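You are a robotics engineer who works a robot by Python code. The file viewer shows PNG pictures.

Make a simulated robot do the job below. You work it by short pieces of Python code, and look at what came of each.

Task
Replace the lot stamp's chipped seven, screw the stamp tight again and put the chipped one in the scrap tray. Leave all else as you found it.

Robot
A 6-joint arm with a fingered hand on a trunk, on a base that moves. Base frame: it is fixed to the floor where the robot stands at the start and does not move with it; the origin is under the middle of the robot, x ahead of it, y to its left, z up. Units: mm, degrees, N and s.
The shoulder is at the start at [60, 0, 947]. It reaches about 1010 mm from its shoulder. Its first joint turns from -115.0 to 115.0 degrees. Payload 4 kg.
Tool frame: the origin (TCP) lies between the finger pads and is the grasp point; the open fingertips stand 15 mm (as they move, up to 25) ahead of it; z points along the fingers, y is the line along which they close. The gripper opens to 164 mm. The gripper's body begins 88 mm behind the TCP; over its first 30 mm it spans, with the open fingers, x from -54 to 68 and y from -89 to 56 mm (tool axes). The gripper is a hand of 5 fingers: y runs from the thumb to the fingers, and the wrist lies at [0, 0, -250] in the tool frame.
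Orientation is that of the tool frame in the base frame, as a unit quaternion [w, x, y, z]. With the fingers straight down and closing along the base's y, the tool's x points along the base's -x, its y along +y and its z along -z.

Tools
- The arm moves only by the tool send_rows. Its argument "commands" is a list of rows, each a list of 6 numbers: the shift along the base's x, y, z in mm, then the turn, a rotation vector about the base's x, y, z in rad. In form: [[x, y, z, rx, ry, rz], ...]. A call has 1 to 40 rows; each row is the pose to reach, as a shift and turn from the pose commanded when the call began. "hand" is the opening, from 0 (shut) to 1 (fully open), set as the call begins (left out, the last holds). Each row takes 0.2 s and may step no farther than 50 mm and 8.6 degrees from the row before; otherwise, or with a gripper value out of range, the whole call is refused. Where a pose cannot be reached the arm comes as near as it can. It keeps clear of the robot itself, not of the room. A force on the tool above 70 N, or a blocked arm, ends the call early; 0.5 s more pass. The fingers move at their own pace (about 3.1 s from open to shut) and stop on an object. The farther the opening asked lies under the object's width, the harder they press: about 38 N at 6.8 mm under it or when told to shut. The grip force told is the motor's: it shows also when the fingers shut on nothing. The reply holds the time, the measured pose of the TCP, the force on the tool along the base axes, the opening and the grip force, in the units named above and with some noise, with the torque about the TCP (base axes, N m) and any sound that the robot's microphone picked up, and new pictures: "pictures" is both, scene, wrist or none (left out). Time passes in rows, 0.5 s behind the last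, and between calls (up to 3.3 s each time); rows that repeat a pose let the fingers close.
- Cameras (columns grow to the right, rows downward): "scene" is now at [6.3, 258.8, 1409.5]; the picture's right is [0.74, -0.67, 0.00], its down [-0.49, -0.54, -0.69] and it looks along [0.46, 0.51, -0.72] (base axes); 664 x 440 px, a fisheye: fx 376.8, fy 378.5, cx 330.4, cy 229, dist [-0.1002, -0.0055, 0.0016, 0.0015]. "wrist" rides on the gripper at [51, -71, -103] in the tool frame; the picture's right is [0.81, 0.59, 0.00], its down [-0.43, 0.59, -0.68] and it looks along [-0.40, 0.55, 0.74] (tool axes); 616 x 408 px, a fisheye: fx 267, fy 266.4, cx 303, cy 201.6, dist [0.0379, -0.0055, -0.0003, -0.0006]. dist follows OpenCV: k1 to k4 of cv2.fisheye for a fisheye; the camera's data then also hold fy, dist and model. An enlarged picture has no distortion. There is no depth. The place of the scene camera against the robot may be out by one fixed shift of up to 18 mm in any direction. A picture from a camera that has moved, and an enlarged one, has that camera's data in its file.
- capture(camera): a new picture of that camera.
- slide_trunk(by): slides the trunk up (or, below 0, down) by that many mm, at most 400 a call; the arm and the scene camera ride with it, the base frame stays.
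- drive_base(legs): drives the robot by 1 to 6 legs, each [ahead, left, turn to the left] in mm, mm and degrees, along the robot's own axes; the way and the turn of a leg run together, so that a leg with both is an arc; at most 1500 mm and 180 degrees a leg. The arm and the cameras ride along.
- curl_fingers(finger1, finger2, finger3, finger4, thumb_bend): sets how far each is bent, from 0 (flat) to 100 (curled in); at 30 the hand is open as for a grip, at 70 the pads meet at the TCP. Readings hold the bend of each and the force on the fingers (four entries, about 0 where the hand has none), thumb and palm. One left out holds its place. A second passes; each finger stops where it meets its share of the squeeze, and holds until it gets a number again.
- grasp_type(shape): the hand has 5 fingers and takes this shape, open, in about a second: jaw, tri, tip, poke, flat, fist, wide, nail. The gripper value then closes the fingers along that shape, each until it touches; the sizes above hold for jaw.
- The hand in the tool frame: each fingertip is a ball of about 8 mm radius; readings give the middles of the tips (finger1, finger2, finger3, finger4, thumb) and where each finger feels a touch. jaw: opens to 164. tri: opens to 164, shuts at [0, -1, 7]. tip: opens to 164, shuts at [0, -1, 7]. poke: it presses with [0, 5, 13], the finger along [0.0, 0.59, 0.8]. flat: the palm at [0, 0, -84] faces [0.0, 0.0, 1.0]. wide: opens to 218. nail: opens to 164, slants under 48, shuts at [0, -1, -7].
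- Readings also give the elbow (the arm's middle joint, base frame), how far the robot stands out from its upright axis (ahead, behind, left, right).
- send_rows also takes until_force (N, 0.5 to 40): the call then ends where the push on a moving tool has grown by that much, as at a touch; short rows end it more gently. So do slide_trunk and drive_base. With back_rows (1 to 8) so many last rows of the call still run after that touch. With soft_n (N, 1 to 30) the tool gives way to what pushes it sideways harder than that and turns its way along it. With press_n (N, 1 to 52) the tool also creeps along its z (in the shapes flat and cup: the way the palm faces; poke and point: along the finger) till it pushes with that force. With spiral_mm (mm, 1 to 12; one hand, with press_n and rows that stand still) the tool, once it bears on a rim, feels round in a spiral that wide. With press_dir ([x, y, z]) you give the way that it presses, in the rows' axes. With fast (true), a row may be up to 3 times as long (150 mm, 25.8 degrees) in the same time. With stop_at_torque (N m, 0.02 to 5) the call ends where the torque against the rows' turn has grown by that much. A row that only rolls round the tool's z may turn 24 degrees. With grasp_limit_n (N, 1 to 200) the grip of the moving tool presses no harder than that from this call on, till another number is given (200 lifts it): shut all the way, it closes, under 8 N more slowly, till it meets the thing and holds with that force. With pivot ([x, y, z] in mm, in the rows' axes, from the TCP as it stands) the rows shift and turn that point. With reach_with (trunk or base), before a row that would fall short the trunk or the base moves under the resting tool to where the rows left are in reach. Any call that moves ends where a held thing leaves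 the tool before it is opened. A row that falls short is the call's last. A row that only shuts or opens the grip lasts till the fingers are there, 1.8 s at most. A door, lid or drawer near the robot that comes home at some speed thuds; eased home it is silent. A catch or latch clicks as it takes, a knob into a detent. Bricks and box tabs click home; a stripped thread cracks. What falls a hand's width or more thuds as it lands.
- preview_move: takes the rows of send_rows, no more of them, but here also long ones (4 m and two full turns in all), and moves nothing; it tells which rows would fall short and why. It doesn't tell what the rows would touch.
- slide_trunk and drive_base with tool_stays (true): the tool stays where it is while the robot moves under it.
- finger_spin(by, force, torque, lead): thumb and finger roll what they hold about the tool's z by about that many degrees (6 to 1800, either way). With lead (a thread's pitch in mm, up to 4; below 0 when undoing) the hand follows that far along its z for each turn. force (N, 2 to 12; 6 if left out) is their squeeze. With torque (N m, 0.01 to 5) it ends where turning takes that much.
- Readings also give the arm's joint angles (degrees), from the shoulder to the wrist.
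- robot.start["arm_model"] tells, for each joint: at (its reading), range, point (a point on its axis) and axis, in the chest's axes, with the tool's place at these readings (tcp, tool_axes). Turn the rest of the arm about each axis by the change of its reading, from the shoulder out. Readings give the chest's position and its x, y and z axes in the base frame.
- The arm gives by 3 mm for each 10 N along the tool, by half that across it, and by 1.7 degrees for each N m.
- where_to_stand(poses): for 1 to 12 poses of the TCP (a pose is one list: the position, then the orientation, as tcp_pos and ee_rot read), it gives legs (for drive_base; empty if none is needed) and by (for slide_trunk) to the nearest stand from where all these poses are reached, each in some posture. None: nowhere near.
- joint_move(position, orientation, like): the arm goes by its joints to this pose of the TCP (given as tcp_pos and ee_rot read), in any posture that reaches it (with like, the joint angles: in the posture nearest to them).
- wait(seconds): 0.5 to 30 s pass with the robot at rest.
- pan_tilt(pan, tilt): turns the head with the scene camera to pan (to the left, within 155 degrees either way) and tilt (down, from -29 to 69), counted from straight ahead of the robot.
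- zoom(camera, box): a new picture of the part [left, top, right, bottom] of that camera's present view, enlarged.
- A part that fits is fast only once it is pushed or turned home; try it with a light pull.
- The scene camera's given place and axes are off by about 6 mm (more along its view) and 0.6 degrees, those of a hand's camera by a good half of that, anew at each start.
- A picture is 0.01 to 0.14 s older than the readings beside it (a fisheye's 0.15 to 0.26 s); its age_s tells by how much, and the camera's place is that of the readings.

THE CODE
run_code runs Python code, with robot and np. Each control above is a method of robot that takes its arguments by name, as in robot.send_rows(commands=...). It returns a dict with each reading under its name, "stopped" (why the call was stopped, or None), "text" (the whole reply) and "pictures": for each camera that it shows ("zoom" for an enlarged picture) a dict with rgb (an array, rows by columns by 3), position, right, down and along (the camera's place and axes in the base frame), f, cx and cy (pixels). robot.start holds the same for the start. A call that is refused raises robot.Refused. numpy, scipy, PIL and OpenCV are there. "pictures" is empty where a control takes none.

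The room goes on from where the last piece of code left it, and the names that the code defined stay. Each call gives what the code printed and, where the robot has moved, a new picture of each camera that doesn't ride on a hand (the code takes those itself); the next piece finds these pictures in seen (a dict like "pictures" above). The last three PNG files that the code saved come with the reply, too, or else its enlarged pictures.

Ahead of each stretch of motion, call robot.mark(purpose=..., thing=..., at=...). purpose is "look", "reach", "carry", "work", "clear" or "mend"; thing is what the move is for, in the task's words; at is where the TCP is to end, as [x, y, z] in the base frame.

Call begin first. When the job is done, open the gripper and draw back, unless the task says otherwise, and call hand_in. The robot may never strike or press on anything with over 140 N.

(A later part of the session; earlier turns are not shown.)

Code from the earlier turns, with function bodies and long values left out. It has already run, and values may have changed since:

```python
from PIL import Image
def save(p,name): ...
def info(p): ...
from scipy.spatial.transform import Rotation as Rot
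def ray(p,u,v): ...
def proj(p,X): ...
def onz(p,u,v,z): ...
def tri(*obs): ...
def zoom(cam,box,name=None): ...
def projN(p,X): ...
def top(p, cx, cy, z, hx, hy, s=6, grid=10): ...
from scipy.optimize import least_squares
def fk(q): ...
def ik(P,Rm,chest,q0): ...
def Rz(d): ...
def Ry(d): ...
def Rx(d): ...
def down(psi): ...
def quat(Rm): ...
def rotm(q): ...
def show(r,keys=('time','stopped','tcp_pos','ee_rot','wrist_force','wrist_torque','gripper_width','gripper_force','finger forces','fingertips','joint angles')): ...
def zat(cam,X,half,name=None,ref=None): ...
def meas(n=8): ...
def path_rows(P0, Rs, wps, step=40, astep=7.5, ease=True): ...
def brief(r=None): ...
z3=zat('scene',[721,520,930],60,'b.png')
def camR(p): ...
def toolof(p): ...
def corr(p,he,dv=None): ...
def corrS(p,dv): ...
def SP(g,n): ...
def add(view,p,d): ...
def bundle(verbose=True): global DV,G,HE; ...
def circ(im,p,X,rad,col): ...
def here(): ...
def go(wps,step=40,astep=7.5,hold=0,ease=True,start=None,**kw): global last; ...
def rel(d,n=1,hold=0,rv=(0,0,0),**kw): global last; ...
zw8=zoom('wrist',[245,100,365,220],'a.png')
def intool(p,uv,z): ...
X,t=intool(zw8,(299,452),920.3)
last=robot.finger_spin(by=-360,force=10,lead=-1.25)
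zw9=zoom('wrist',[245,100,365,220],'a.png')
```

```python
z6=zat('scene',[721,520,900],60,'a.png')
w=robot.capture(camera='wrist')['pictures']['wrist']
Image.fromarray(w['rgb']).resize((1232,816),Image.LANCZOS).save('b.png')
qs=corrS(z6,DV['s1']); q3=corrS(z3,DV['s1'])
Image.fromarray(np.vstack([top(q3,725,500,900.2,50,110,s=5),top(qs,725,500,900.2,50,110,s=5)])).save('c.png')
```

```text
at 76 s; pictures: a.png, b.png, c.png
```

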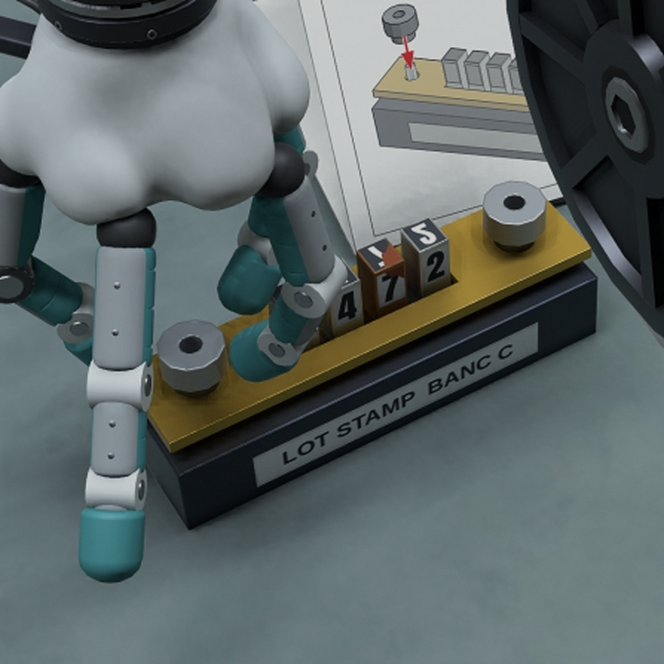

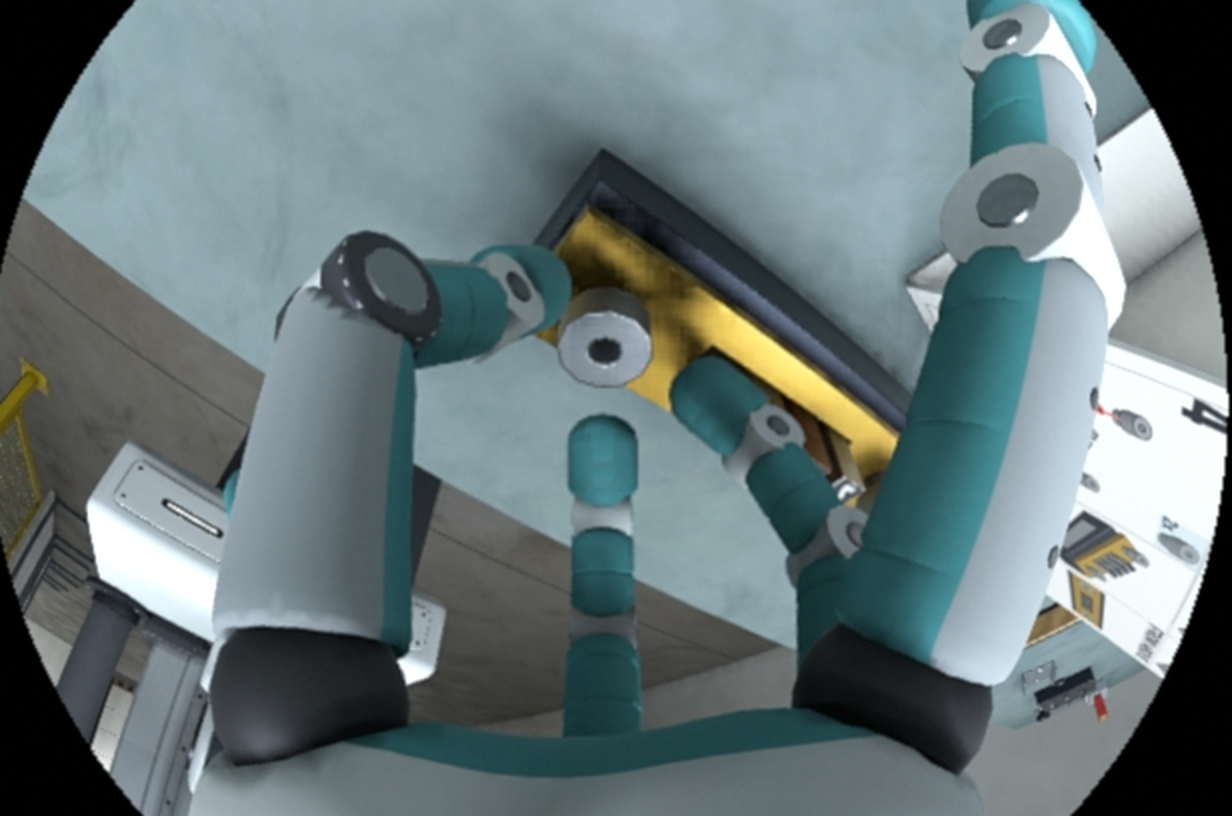

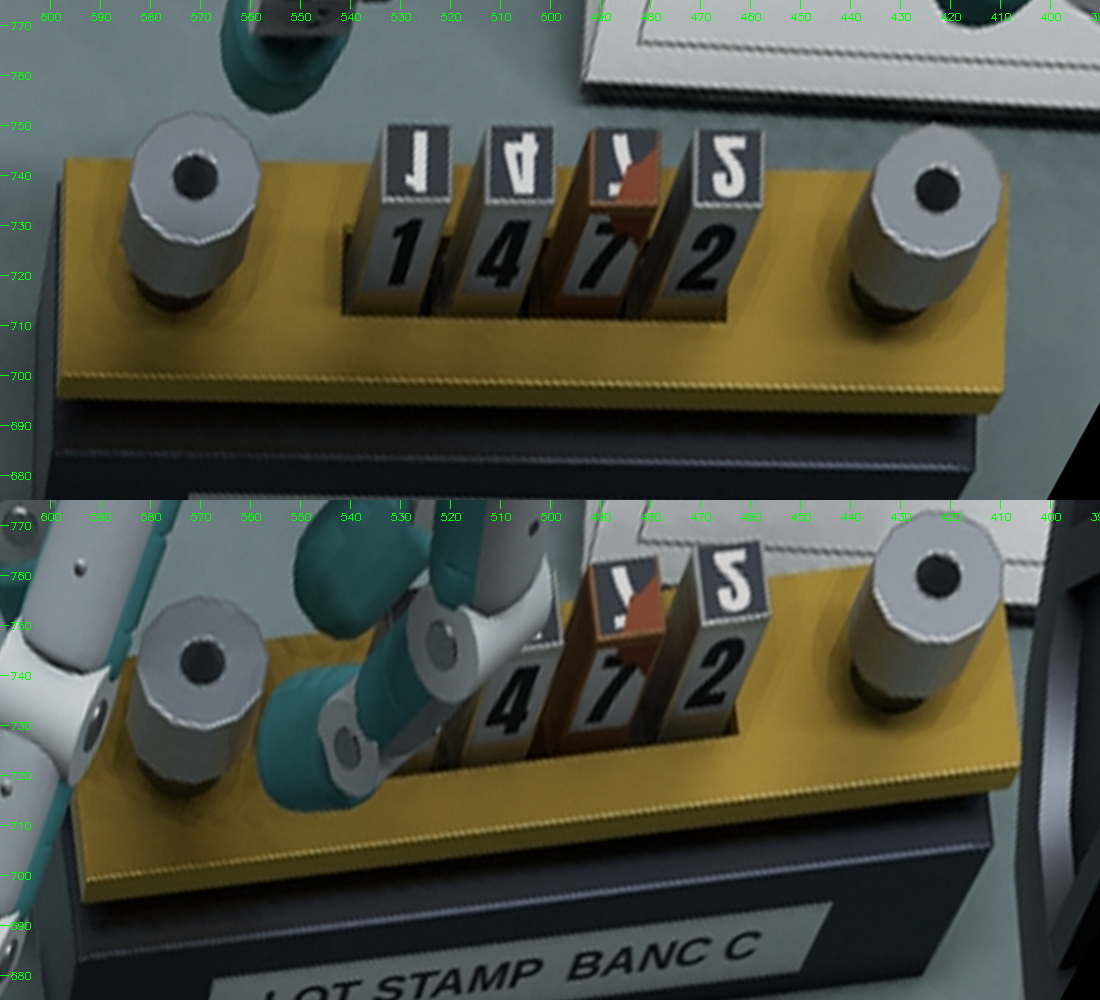

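```python
Pt,Rt=here(); print(Pt, Rot.from_matrix(Rt@down(-90).T).as_rotvec(degrees=True), Rt[:,2]*100)
z7=zat('scene',Pt+[0,15,25],32,'a.png')
zwa=zoom('wrist',[140,90,320,270],'b.png')
zwb=zoom('wrist',[280,150,460,330],'c.png')
```

```text
[723.1 573.5 932.1] [  -1.     1.7 -101.5] [  -2.8    1.  -100. ]
at 76 s; pictures: a.png, b.png, c.png
```

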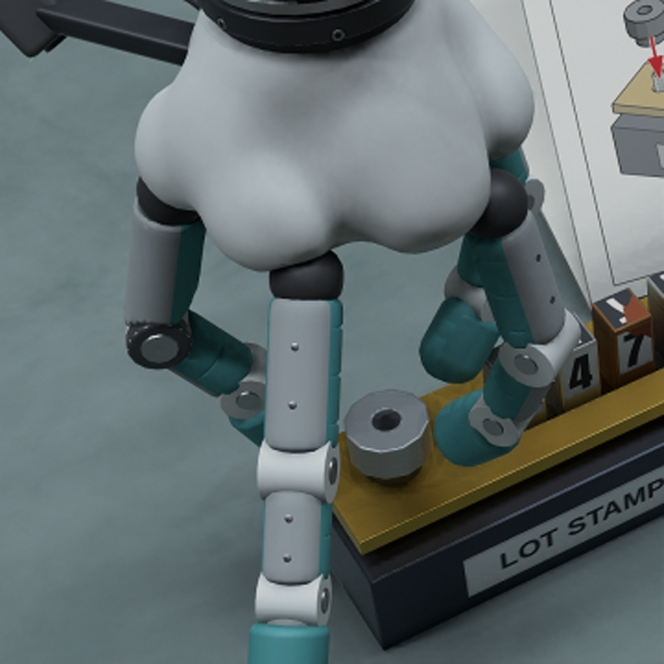

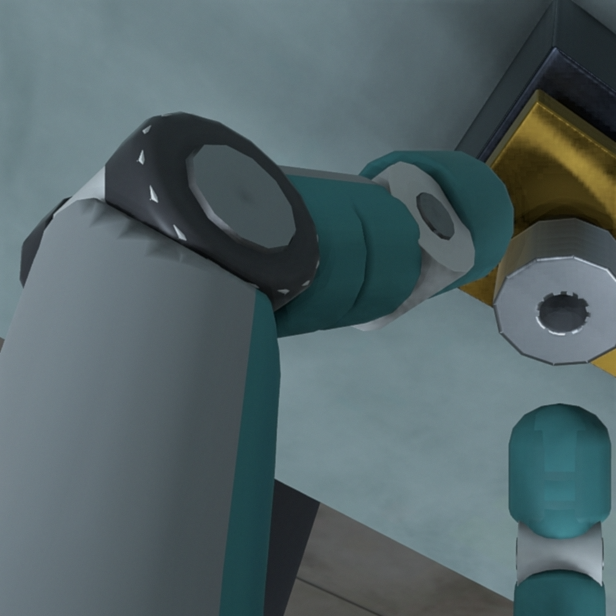

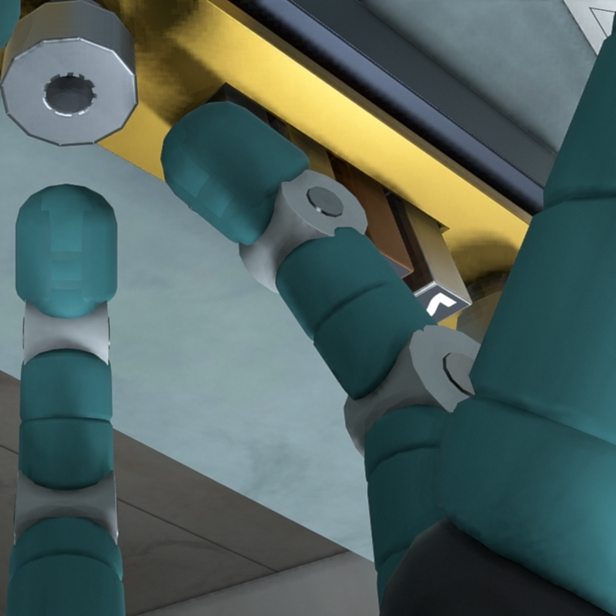

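```python
def tray_(p,uv):
    q=corr(p,HE); Pt,Rt=toolof(p); o,d=ray(q,*uv); return Rt.T@(o-Pt),Rt.T@d
def onplane(o,d,n,c): n=np.array(n,float); return o+d*(c-o@n)/(d@n)
for n,uv,off in [('thumb DIP',(435,214),10),('thumb PIP',(242,197),12.5)]:
    print(n,onplane(*tray_(zwa,uv),[1,0,0],off))
e=np.array([np.sin(np.radians(36)),np.cos(np.radians(36)),0]); nn=np.array([e[1],-e[0],0])
for n,uv,off in [('f2 DIP',(325,201),9),('f2 PIP',(463,374),11)]:
    X=onplane(*tray_(zwb,uv),nn,off); print(n,X@e,X[2])
# from the scene camera
qs=corrS(z7,DV['s1']); Pt,Rt=here()
for n,uv,off in [('thumb DIP',(246,401),-10),('thumb PIP',(158,347),-12.5)]:
    o,d=ray(qs,*uv); print(n,onplane(Rt.T@(o-Pt),Rt.T@d,[1,0,0],off))
def stampfit(obs,g0=None):
    # obs: list of (corrected picture, name, uv); fits x,y,yaw
    g=(G if g0 is None else g0).copy()
    def res(x):
        g[:3]=x; return np.concatenate([proj(p,SP(g,n))-np.array(uv) for p,n,uv in obs])
    s=least_squares(res,g[:3].copy(),loss='soft_l1',f_scale=2); r=res(s.x); return g,float(np.sqrt(np.mean(r**2)))
q6=corrS(z6,DV['s1'])
G1,e1=stampfit([(q6,n,uv) for n,uv in {'bFL':(189,529),'bFR':(596,331),'pFL':(170,444),'pFR':(592,249),'nR':(514,202),'2':(425,233)}.items()])
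print(G1[:3],e1,SP(G1,'nL'),SP(G1,'nR'))
nl=SP(G1,'nL'); 
o,d=ray(q6,190,345); t=((nl[:2]-o[:2])@d[:2])/(d[:2]@d[:2]); print('nut top (scene)',o+t*d)
o,d=ray(q3,192,407); t=((SP(G,'nL')[:2]-o[:2])@d[:2])/(d[:2]@d[:2]); print('nut top before',o+t*d)
print(tri((q6,190,345),(corr(zw9,HE),295,399)))
```

```text
thumb DIP [ 10.  -40.1 -18.7]
thumb PIP [ 12.5 -60.2 -47.1]
f2 DIP 42.451220431271196 -11.15329505683141
f2 PIP 53.934878497850576 -43.412901544274966
thumb DIP [-10.  -38.4 -17.2]
thumb PIP [-12.5 -58.4 -46.1]
[731.7 502.1   7.1] 0.9496999962774338 [722.9 573.  920.3] [740.5 431.2 920.3]
nut top (scene) [723.1 573.8 921.1]
nut top before [721.2 575.3 920.8]
(array([723.3, 573.4, 921.1]), [0.38, 0.38])
at 76 s; pictures: none, as the robot has not moved
```

```python
G0=G.copy(); G=G1.copy()
NL=np.array([723.1,573.3])
robot.mark(purpose='mend',thing="the stamp's left nut",at=[723.1,573.3,922])
go([([*NL,942],down(-188)),([*NL,944],down(-120)),([*NL,921.0],down(-112))],step=12,astep=7.5,hold=1); brief(); print(here()[0])
zw=zoom('wrist',[245,100,365,220],'a.png')
z8=zat('scene',[721,560,910],35,'b.png')
```

```text
t 79.0 stop None tcp [724.5, 573.8, 922.4] rot [ -0.2   0.3 -21.9] F [-0.8, 0.3, 0.1] T [0.01, 0.03, 0.0] w 37.0 g 0.0 ff [0.0, 0.1, 0.0, 0.0, 0.0, 0.0]
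[724.6 573.4 922.7]
at 79 s; pictures: scene, a.png, b.png
```

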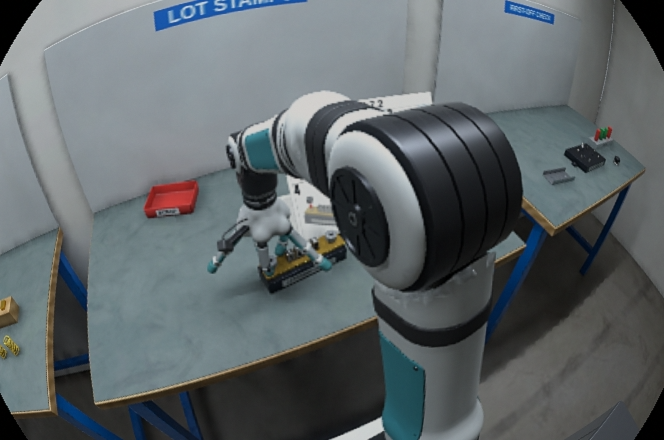

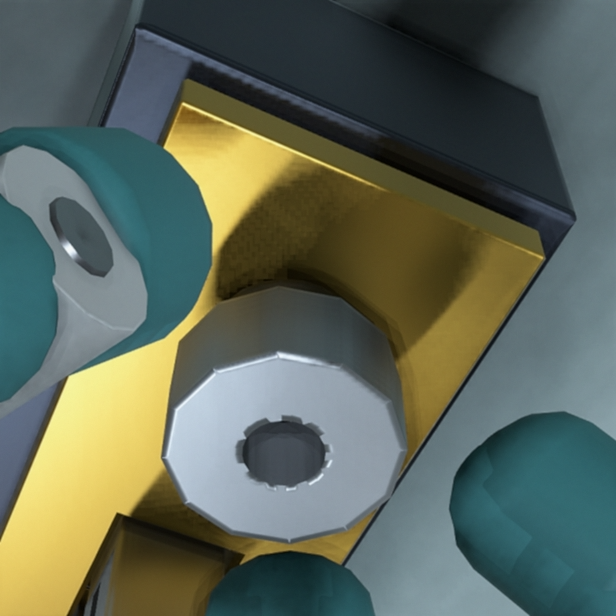

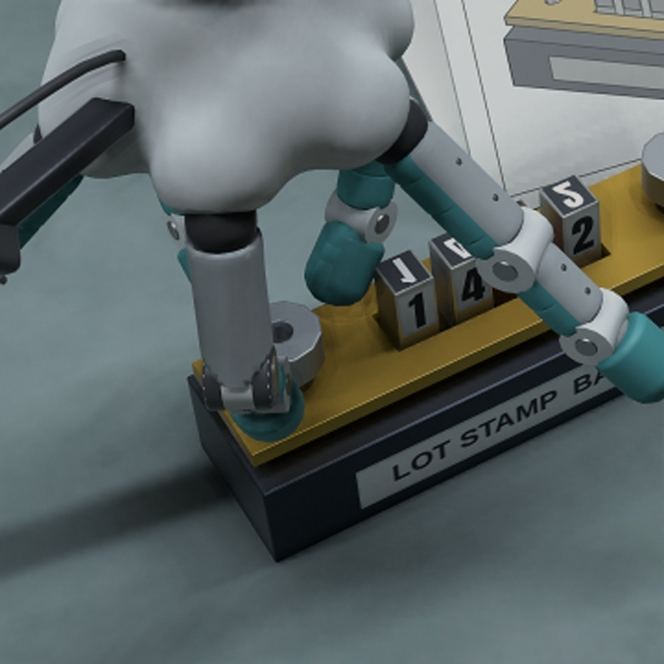

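```python
def ray_tool(p,uv,zt):
    o,d=tray_(p,uv); return o+d*(zt-o[2])/d[2]
t=ray_tool(zw,(285,453),1.8); Pt,Rt=here(); print(t,Rt@t)
d=Rt@np.array([t[0],t[1],0]); d[2]=-0.8
robot.mark(purpose='reach',thing="the stamp's left nut",at=(Pt+d).tolist())
rel(d,n=1,hold=3,hand=0.0,grasp_limit_n=16); print(last['text'])
zw=zoom('wrist',[245,100,365,220],'a.png')
```

```text
[-0.1 -1.4  1.8] [-1.3  0.4 -1.8]
time: 80.3
tcp_pos: [722.5, 575.3, 919.9]
ee_rot: [-0.001, 0.829, 0.559, -0.003]
wrist_force: [2.4, -1.2, 0.0]
mean force: [0.99, -0.79, 0.14]
wrist_torque: [-0.04, -0.03, -0.05]
gripper_width: 20.8
gripper_force: 13.9
shape: tip
bend: [9.0, 65.0, 64.0, 1.0, 65.0]
finger forces: [0.0, 5.4, 6.6, 0.1, 7.4, 0.0]
fingertips: [[109.3, -35.0, -8.3], [10.8, 15.5, 6.9], [-11.5, 15.5, 7.1], [-109.9, -36.3, -7.3], [0.7, -17.6, 5.7]]
touch: [-, [8.1, 9.5, 6.7], [-6.9, 11.6, 7.8], -, [-1.9, -11.2, 6.9]]
joint angles: [-4.3, 11.5, 0.0, 108.3, 0.0, 60.4, 26.1]
elbow: [355.7, 548.6, 1337.8]
joints allow a turn about the tool's z of: [140.0, -190.0]
trunk travel left (down, up): [-529.0, 461.0]
robot x, y, heading: [184.9, 542.4, -0.1]
stands out: [601.0, 342.0, 320.0, 319.0]
chest position: [185.8, 541.6, 1000.2]
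chest axes: [[1.0, -0.0033, -0.0015], [0.0033, 1.0, -0.0008], [0.0015, 0.0008, 1.0]]
head pan, tilt: [-25.0, 43.0]
at 80 s; pictures: scene, a.png
```

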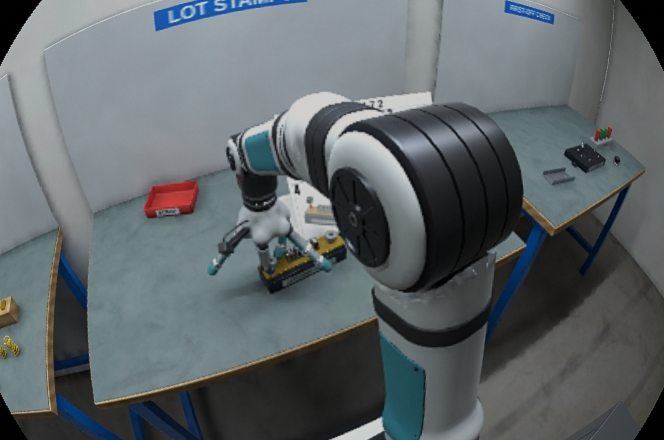

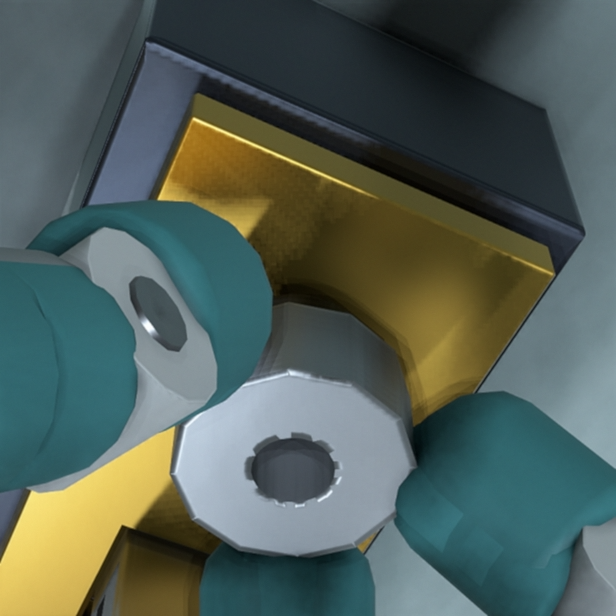

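```python
robot.mark(purpose='work',thing="the stamp's left nut",at=[723,574,920.5])
zprev=zat('scene',[731,510,900],60)
rel([0,0,0],n=4,rv=(0,0,32),stop_at_torque=0.5); print(last['text'])
zw=zoom('wrist',[245,100,365,220],'a.png')
z9=zat('scene',[731,510,900],60,'b.png')
```

```text
time: 81.5
tcp_pos: [722.4, 574.8, 919.6]
ee_rot: [0.0, 0.642, 0.766, -0.002]
wrist_force: [-1.4, 1.0, 0.0]
wrist_torque: [0.03, -0.01, -0.04]
gripper_width: 20.8
gripper_force: 16.3
shape: tip
bend: [26.0, 65.0, 65.0, 20.0, 65.0]
finger forces: [0.1, 8.7, 9.8, 0.1, 14.5, 0.0]
fingertips: [[90.1, -29.2, 4.9], [10.6, 14.1, 5.8], [-11.5, 15.2, 7.2], [-95.6, -30.7, 3.2], [-0.5, -16.9, 6.3]]
touch: [-, [8.2, 10.2, 5.5], [-6.7, 11.8, 6.6], -, [-0.8, -11.4, 6.5]]
joint angles: [-4.2, 11.5, 0.0, 108.3, -0.1, 60.3, -6.0]
elbow: [355.7, 548.6, 1337.8]
joints allow a turn about the tool's z of: [170.0, -160.0]
trunk travel left (down, up): [-529.0, 461.0]
robot x, y, heading: [184.8, 542.5, -0.1]
stands out: [598.0, 342.0, 320.0, 319.0]
chest position: [185.4, 541.8, 1000.2]
chest axes: [[1.0, -0.0032, -0.0011], [0.0032, 1.0, -0.001], [0.0011, 0.001, 1.0]]
head pan, tilt: [-25.0, 43.0]
at 82 s; pictures: scene, a.png, b.png
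```

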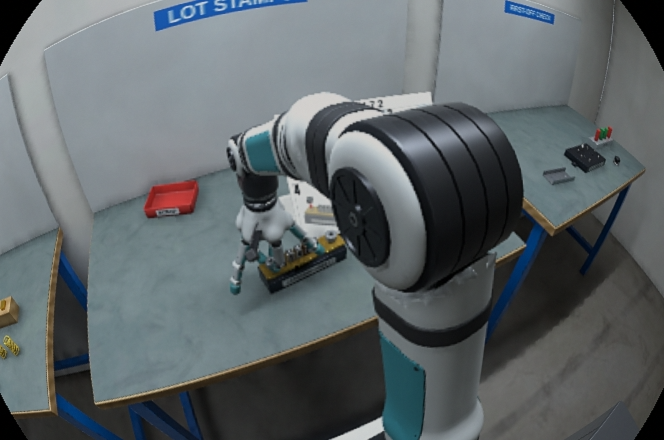

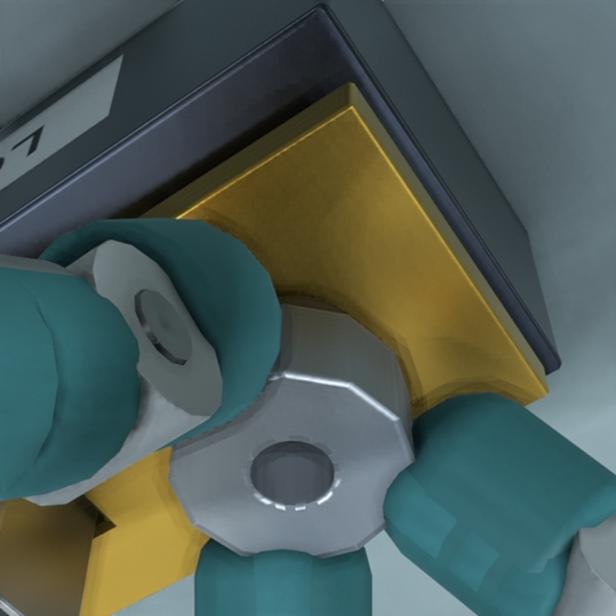

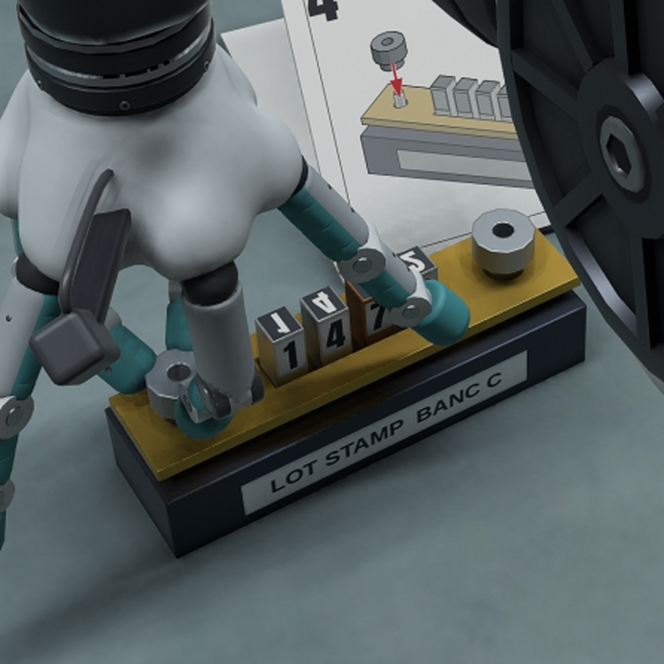

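```python
robot.mark(purpose='work',thing="the stamp's left nut",at=[723,574,920.5])
last=robot.curl_fingers(finger1=0,finger4=0); print(last['text'])
z9=zat('scene',[731,510,900],60,'b.png')
```

```text
time: 82.5
tcp_pos: [722.5, 574.8, 919.7]
ee_rot: [0.0, 0.643, 0.766, -0.002]
wrist_force: [-1.0, -1.0, 0.2]
mean force: [-2.07, 0.5, 0.02]
wrist_torque: [-0.01, 0.01, 0.0]
gripper_width: 93.1
gripper_force: 15.8
shape: fingers
bend: [12.0, 65.0, 65.0, 20.0, 65.0]
finger forces: [0.0, 8.6, 8.9, 0.0, 14.4, 0.0]
fingertips: [[106.3, -34.9, -6.5], [10.6, 14.1, 5.8], [-11.5, 15.2, 7.2], [-95.8, -30.5, 2.8], [-0.5, -16.9, 6.3]]
touch: [-, [8.5, 10.4, 5.9], [-7.0, 11.7, 7.5], -, [-0.3, -11.6, 6.1]]
joint angles: [-4.2, 11.6, 0.0, 108.3, -0.1, 60.3, -5.8]
elbow: [353.9, 546.1, 1340.0]
trunk travel left (down, up): [-529.0, 461.0]
robot x, y, heading: [184.8, 542.4, -0.1]
stands out: [598.0, 342.0, 320.0, 319.0]
chest position: [185.3, 541.8, 1000.2]
chest axes: [[1.0, -0.0032, -0.001], [0.0032, 1.0, -0.001], [0.001, 0.001, 1.0]]
head pan, tilt: [-25.0, 43.0]
at 83 s; pictures: scene, b.png
```

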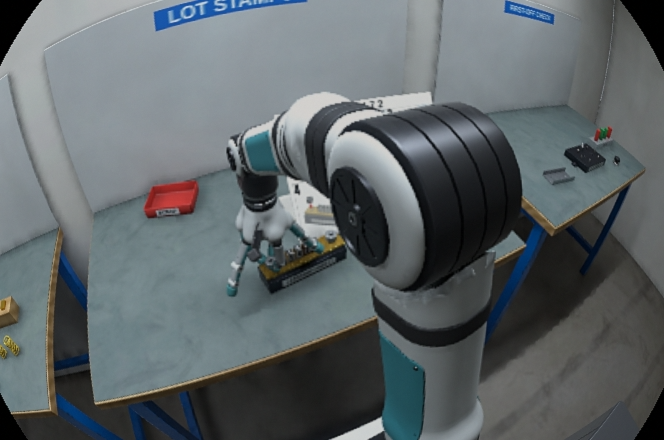

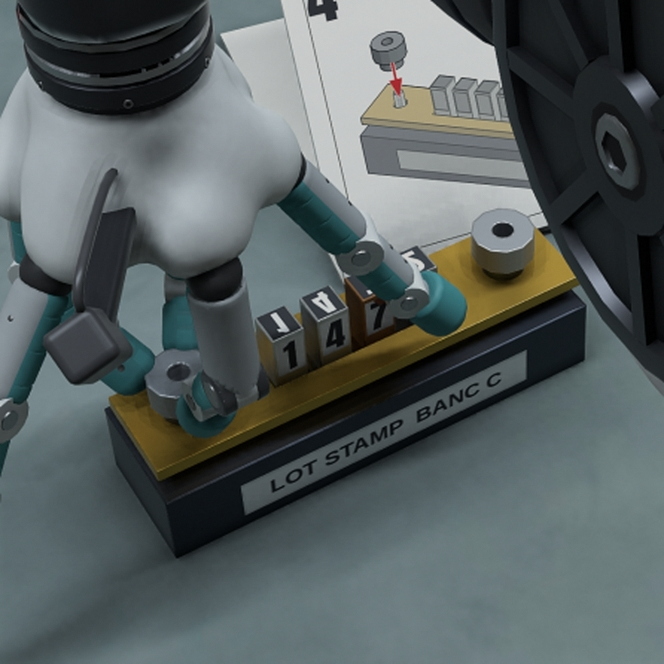

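```python
last=robot.wait(seconds=1.0); print(last['time'],last['bend'],last['fingertips'],last['finger forces'],last['gripper_force'])
```

```text
83.5 [9.0, 65.0, 65.0, 20.0, 65.0] [[110.8, -35.5, -8.3], [10.6, 14.1, 5.8], [-11.5, 15.2, 7.2], [-95.8, -30.5, 2.8], [-0.5, -16.9, 6.3]] [0.0, 8.6, 8.9, 0.0, 14.6, 0.0] 15.8
at 84 s; pictures: scene
```

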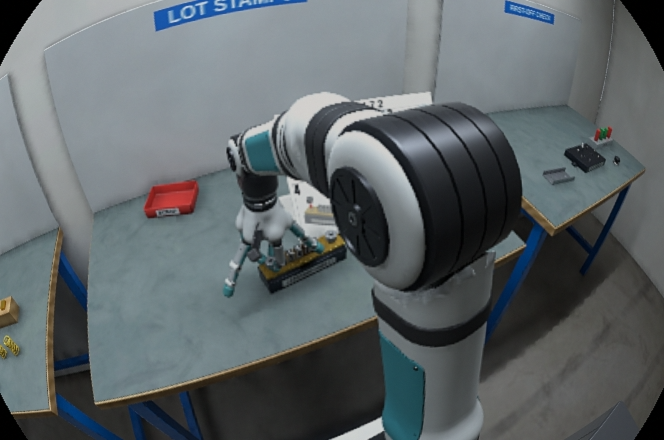

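```python
last=robot.curl_fingers(finger4=0); print(last['time'],last['bend'],last['fingertips'],last['finger forces'],last['gripper_force'])
z9=zat('scene',[731,510,900],60,'b.png')
```

```text
84.4 [9.0, 65.0, 65.0, 20.0, 65.0] [[109.8, -36.1, -9.7], [10.6, 14.1, 5.8], [-11.5, 15.2, 7.2], [-96.1, -31.9, 3.4], [-0.5, -16.9, 6.3]] [0.0, 8.5, 8.8, 0.0, 14.4, 0.0] 15.7
at 84 s; pictures: scene, b.png
```

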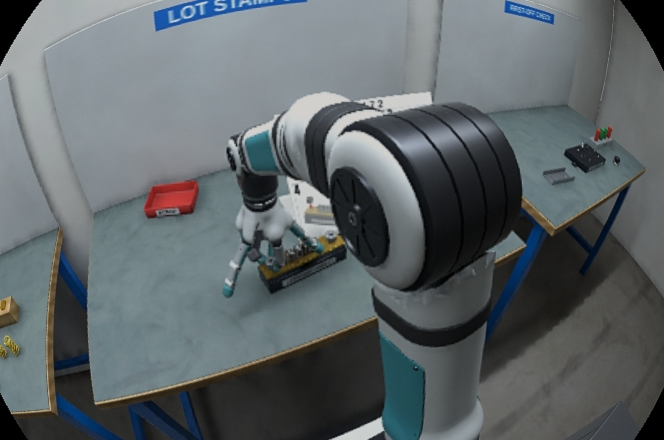

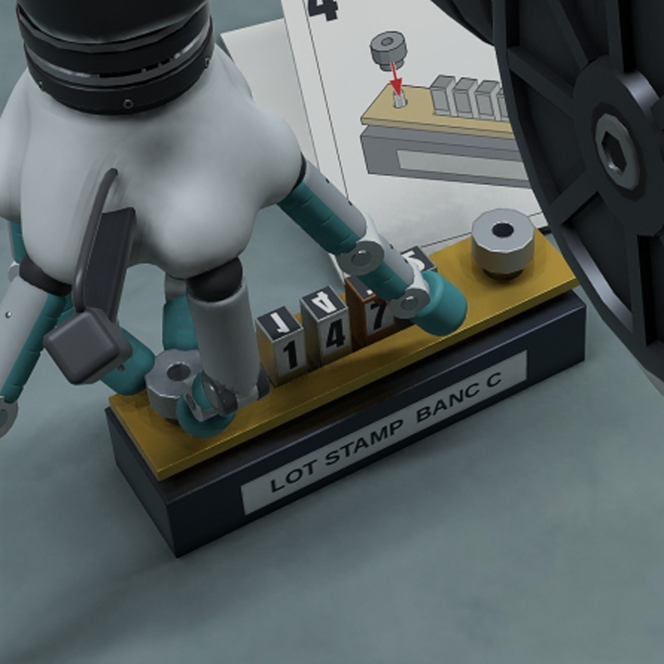

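```python
def fing(): print('  t',last['time'],'shape',last['shape'],'bend',last['bend'],'w',last['gripper_width'],'g',last['gripper_force'],'ff',last['finger forces'],'f1',last['fingertips'][0],'f4',last['fingertips'][3])
robot.mark(purpose='work',thing="the stamp's left nut",at=[723,574,923])
last=robot.send_rows(commands=[[0,0,0,0,0,0]],hand=0.19); brief(); fing()
```

```text
t 85.9 stop None tcp [723.5, 575.7, 920.8] rot [-0.2  0.2 10. ] F [-0.1, -0.8, -0.1] T [0.01, 0.02, 0.0] w 32.4 g 0.1 ff [0.1, 0.1, 0.0, 0.1, 0.0, 0.1]
  t 85.9 shape tip bend [0.0, 63.0, 62.0, 10.0, 62.0] w 32.4 g 0.1 ff [0.1, 0.1, 0.0, 0.1, 0.0, 0.1] f1 [112.7, -36.4, -11.4] f4 [-107.0, -35.5, -5.6]
at 86 s; pictures: scene
```

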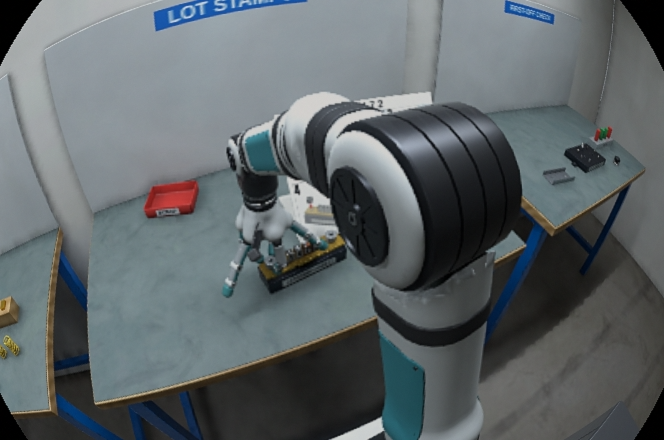

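```python
rel([-0.3,-0.7,2.3],n=3,rv=(0,0,-24)); brief(); fing()
last=robot.send_rows(commands=[[0,0,0,0,0,0]],hand=22.5/164); brief(); fing()
zw=zoom('wrist',[245,100,365,220],'a.png')
```

```text
t 87.0 stop None tcp [723.0, 573.7, 922.4] rot [  0.2   0.2 -14.4] F [0.6, 0.0, 0.4] T [0.03, 0.0, 0.0] w 31.7 g 0.2 ff [0.0, 0.0, 0.0, 0.0, 0.0, 0.0]
  t 87.0 shape tip bend [0.0, 63.0, 62.0, 0.0, 62.0] w 31.7 g 0.2 ff [0.0, 0.0, 0.0, 0.0, 0.0, 0.0] f1 [113.4, -35.9, -11.6] f4 [-111.0, -35.5, -8.6]
t 88.3 stop None tcp [723.3, 573.8, 922.2] rot [  0.2   0.2 -14.1] F [0.3, -0.2, 1.0] T [0.0, 0.0, 0.02] w 27.9 g 11.6 ff [0.0, 5.0, 3.8, 0.0, 6.5, 0.0]
  t 88.3 shape tip bend [15.0, 65.0, 66.0, 18.0, 64.0] w 27.9 g 11.6 ff [0.0, 5.0, 3.8, 0.0, 6.5, 0.0] f1 [101.2, -33.4, -2.7] f4 [-98.6, -32.5, 1.2]
at 88 s; pictures: scene, a.png
```

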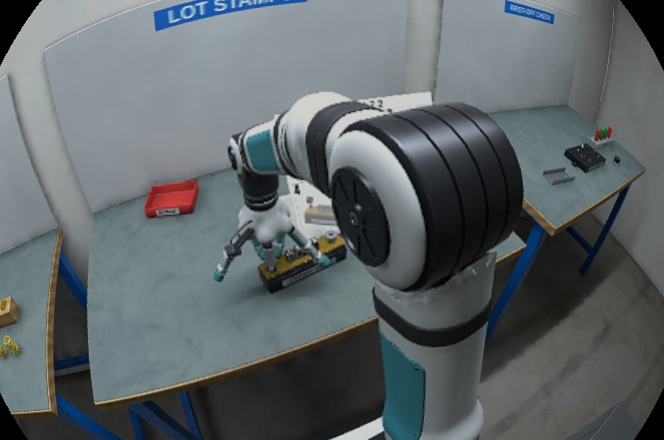

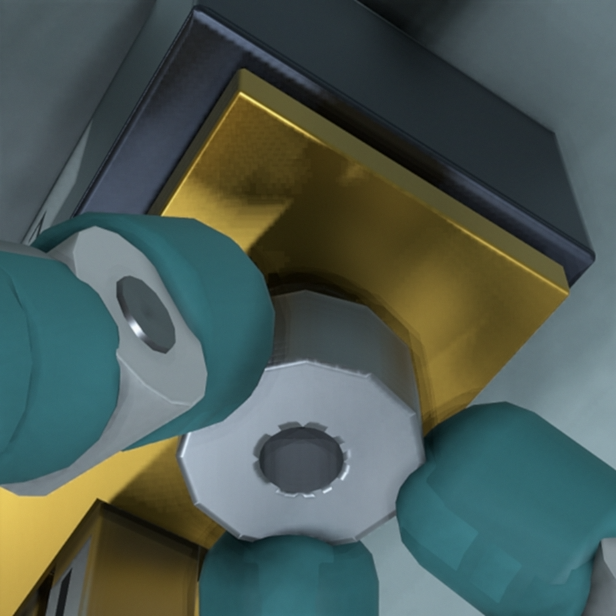

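```python
last=robot.send_rows(commands=[[0,0,0,0,0,0]],hand=0.19); fing()
rel([0,0,0.7],n=2,rv=(0,0,-9)); brief(); fing()
last=robot.curl_fingers(finger2=67,finger3=67,thumb_bend=67); brief(); fing()
last=robot.wait(seconds=0.5); fing()
```

```text
t 89.0 shape tip bend [16.0, 63.0, 64.0, 18.0, 63.0] w 29.3 g 0.2 ff [0.1, 0.3, 0.3, 0.1, 0.2, 0.0] f1 [101.2, -33.4, -2.7] f4 [-98.6, -32.5, 1.2]
t 89.9 stop None tcp [722.5, 574.2, 923.6] rot [ -0.    0.3 -22.7] F [0.6, 0.1, 0.3] T [-0.01, -0.01, 0.04] w 31.5 g 0.1 ff [0.0, 0.0, 0.2, 0.0, 0.7, 0.0]
  t 89.9 shape tip bend [16.0, 64.0, 64.0, 20.0, 63.0] w 31.5 g 0.1 ff [0.0, 0.0, 0.2, 0.0, 0.7, 0.0] f1 [102.5, -32.8, -2.2] f4 [-95.7, -32.9, 3.2]
t 91.2 stop None tcp [722.6, 574.8, 924.4] rot [ -0.    0.3 -22.7] F [-4.9, 2.0, 3.7] T [0.02, -0.03, 0.01] w 89.5 g 9.1 ff [0.0, 3.7, 3.9, 0.1, 11.3, 0.1]
  t 91.2 shape fingers bend [16.0, 62.0, 63.0, 20.0, 68.0] w 89.5 g 9.1 ff [0.0, 3.7, 3.9, 0.1, 11.3, 0.1] f1 [102.5, -32.8, -2.2] f4 [-95.7, -32.9, 3.2]
  t 91.7 shape fingers bend [16.0, 63.0, 64.0, 19.0, 65.0] w 89.3 g 8.5 ff [0.1, 3.5, 5.1, 0.0, 8.4, 0.0] f1 [102.5, -32.8, -2.2] f4 [-97.8, -31.5, 1.5]
at 92 s; pictures: scene
```

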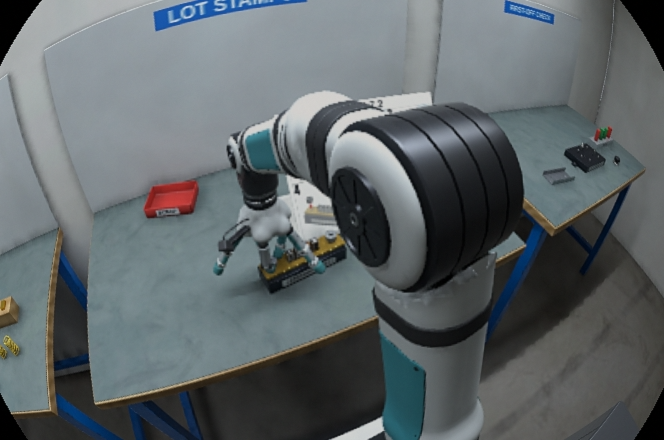

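```python
turnL=32
rel([0,0,0.1],n=3,rv=(0,0,30),stop_at_torque=0.3); brief(); fing(); turnL+=30
last=robot.curl_fingers(finger1=0,finger4=0,finger2=61,finger3=61,thumb_bend=61); fing()
rel([0,0,0],n=3,rv=(0,0,-30)); brief(); fing()
```

```text
t 92.8 stop None tcp [721.9, 573.0, 924.4] rot [-0.1 -0.1  7.4] F [-0.7, 0.1, 3.6] T [-0.03, -0.01, -0.02] w 89.5 g 7.3 ff [0.0, 4.3, 4.3, 0.0, 6.4, 0.1]
  t 92.8 shape fingers bend [16.0, 63.0, 64.0, 19.0, 66.0] w 89.5 g 7.3 ff [0.0, 4.3, 4.3, 0.0, 6.4, 0.1] f1 [102.5, -32.8, -2.2] f4 [-97.8, -31.5, 1.5]
  t 94.1 shape fingers bend [0.0, 59.0, 61.0, 8.0, 61.0] w 98.8 g 0.0 ff [0.0, 0.0, 0.1, 0.0, 0.1, 0.1] f1 [112.2, -36.1, -10.8] f4 [-109.9, -35.7, -9.6]
t 95.2 stop None tcp [722.8, 573.4, 923.0] rot [  0.    0.  -23.3] F [1.4, -0.2, -0.2] T [-0.04, 0.03, 0.02] w 98.8 g 0.2 ff [0.1, 0.0, 0.6, 0.0, 0.0, 0.1]
  t 95.2 shape fingers bend [0.0, 61.0, 61.0, 2.0, 61.0] w 98.8 g 0.2 ff [0.1, 0.0, 0.6, 0.0, 0.0, 0.1] f1 [112.2, -36.1, -10.8] f4 [-110.9, -37.5, -10.9]
at 95 s; pictures: scene
```

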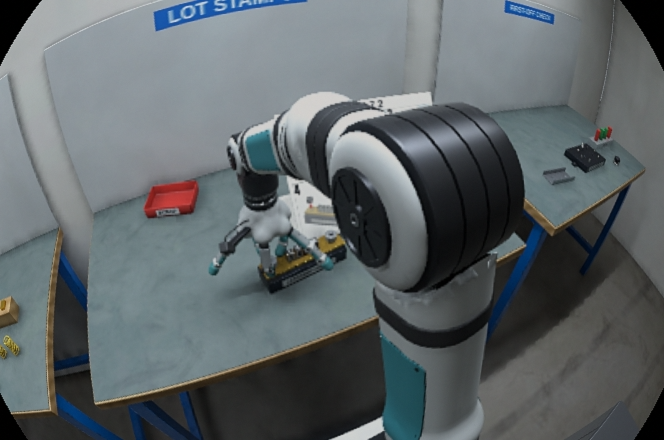

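```python
last=robot.curl_fingers(finger2=67,finger3=67,thumb_bend=67); brief(); fing()
rel([0,0,0.1],n=3,rv=(0,0,30),stop_at_torque=0.3); brief(); fing(); turnL+=30
z9=zat('scene',[731,510,900],60,'b.png')
```

```text
t 96.5 stop None tcp [720.4, 574.9, 923.0] rot [ -0.1   0.1 -23.1] F [-3.2, 2.2, 1.1] T [0.05, -0.04, 0.03] w 100.5 g 5.5 ff [0.0, 3.6, 0.4, 0.1, 7.3, 0.2]
  t 96.5 shape fingers bend [0.0, 62.0, 63.0, 2.0, 67.0] w 100.5 g 5.5 ff [0.0, 3.6, 0.4, 0.1, 7.3, 0.2] f1 [112.2, -36.1, -10.8] f4 [-110.9, -37.5, -10.9]
t 97.7 stop None tcp [720.9, 573.8, 922.3] rot [0.2 0.2 7. ] F [-3.3, 1.3, -0.8] T [0.03, -0.02, 0.0] w 100.4 g 5.5 ff [0.0, 3.5, 0.5, 0.0, 7.1, 0.0]
  t 97.7 shape fingers bend [0.0, 62.0, 63.0, 2.0, 66.0] w 100.4 g 5.5 ff [0.0, 3.5, 0.5, 0.0, 7.1, 0.0] f1 [112.2, -36.1, -10.8] f4 [-110.9, -37.5, -10.9]
at 98 s; pictures: scene, b.png
```

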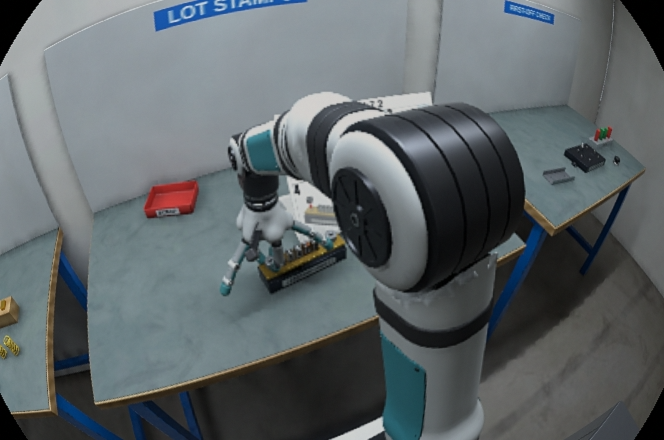

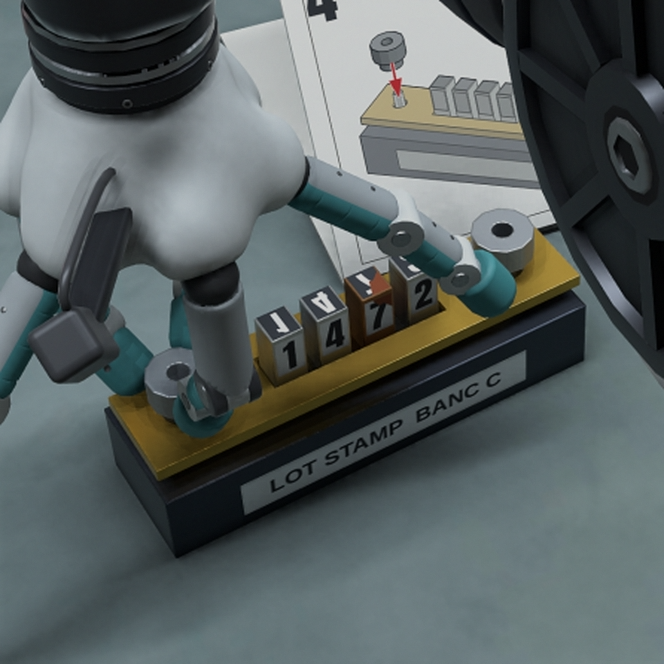

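```python
def aa():
    return float(Rot.from_matrix(rotm(last['ee_rot'])@down(-90).T).as_rotvec(degrees=True)[2])
a0=aa()
rel([0,0,0.1],n=7,rv=(0,0,46),stop_at_torque=0.15); brief(); fing(); turnL+=aa()-a0
z9=zat('scene',[731,510,900],60,'b.png')
zw=zoom('wrist',[245,100,365,220],'a.png')
```

```text
t 99.6 stop None tcp [721.4, 572.3, 922.8] rot [ 0.2  0.2 52.9] F [-3.5, -4.4, 0.2] T [-0.01, -0.01, 0.0] w 100.4 g 5.6 ff [0.1, 2.5, 0.6, 0.1, 8.2, 0.0]
  t 99.6 shape fingers bend [0.0, 63.0, 63.0, 2.0, 66.0] w 100.4 g 5.6 ff [0.1, 2.5, 0.6, 0.1, 8.2, 0.0] f1 [112.2, -36.1, -10.8] f4 [-110.9, -37.5, -10.9]
at 100 s; pictures: scene, b.png, a.png
```

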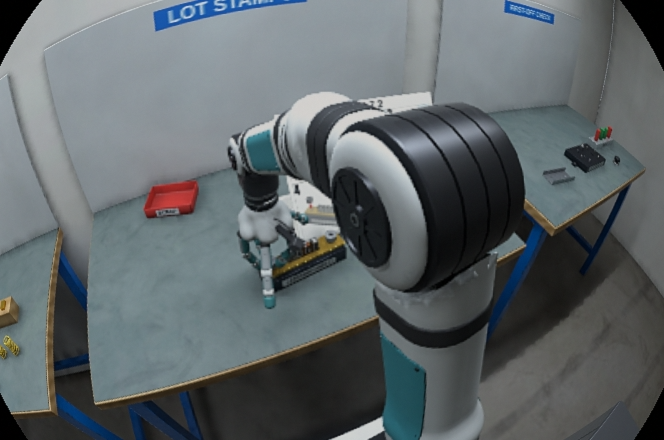

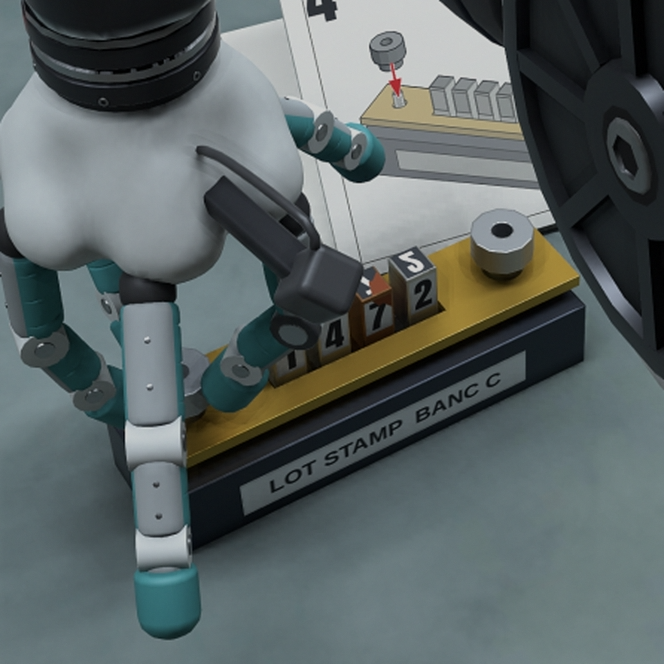

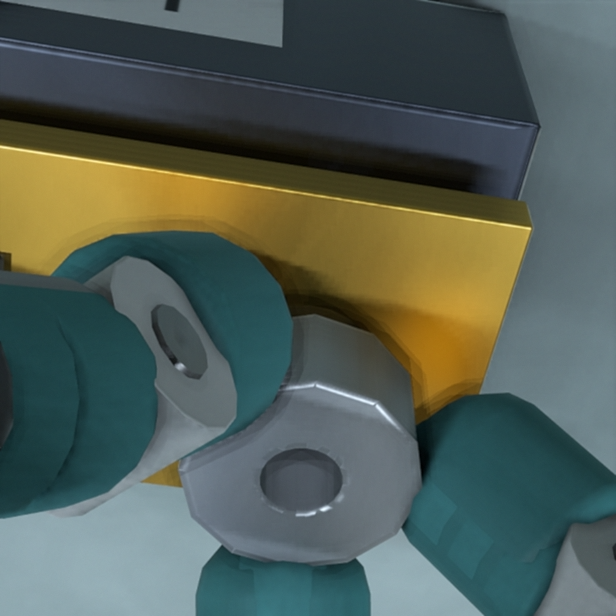

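```python
def roll(deg,dz=0,dxy=(0,0),rate=21,**kw):
    global last
    n=max(1,int(np.ceil(abs(deg)/rate)))
    pure=(abs(dz)<1e-9 and abs(dxy[0])+abs(dxy[1])<1e-9)
    if not pure: n=max(n,int(np.ceil(abs(deg)/8.4)))
    ax=np.array([0,0,1.])
    rows=[np.r_[np.array([dxy[0],dxy[1],dz])*(i+1)/n,ax*np.radians(deg)*(i+1)/n].tolist() for i in range(n)]
    last=robot.send_rows(commands=rows,**kw); return last
def copen(b=61):
    global last
    last=robot.curl_fingers(finger2=b,finger3=b,thumb_bend=b)
def cclose(f=67,t=65):
    global last
    last=robot.curl_fingers(finger2=f,finger3=f,thumb_bend=t)
def line(tag=''):
    print(tag,'t',last['time'],last['stopped'] or '','P',last['tcp_pos'],'a %.1f'%aa(),'F',last['wrist_force'],'Tz',last['wrist_torque'][2],'b',last['bend'],'ff',last['finger forces'][1:5], last.get('sound',''))
robot.mark(purpose='work',thing="the stamp's left nut",at=[723,574,923.5])
copen(); line('open')
roll(-72); line('back')
za1=zoom('wrist',[245,100,365,220],'a.png')
cclose(); line('close')
roll(72,stop_at_torque=0.2); line('turn'); turnL+=72
```

```text
open t 100.9  P [722.9, 572.8, 922.7] a 52.9 F [-0.4, -0.8, -0.1] Tz 0.0 b [0.0, 60.0, 61.0, 2.0, 61.0] ff [0.0, 0.0, 0.0, 0.1] 
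back t 102.2  P [722.5, 574.9, 924.4] a -19.1 F [0.2, 0.2, -0.3] Tz 0.04 b [0.0, 61.0, 61.0, 2.0, 61.0] ff [0.0, 0.0, 0.1, 0.1] 
close t 103.5  P [724.5, 573.6, 923.5] a -19.0 F [1.1, -2.0, 2.0] Tz -0.01 b [0.0, 64.0, 64.0, 2.0, 65.0] ff [2.2, 3.6, 0.0, 3.0] 
turn t 104.8  P [724.3, 574.1, 923.5] a 52.8 F [6.2, 1.1, 1.5] Tz -0.03 b [0.0, 63.0, 64.0, 2.0, 64.0] ff [2.6, 3.9, 0.0, 1.3]
at 105 s; pictures: scene, a.png
```

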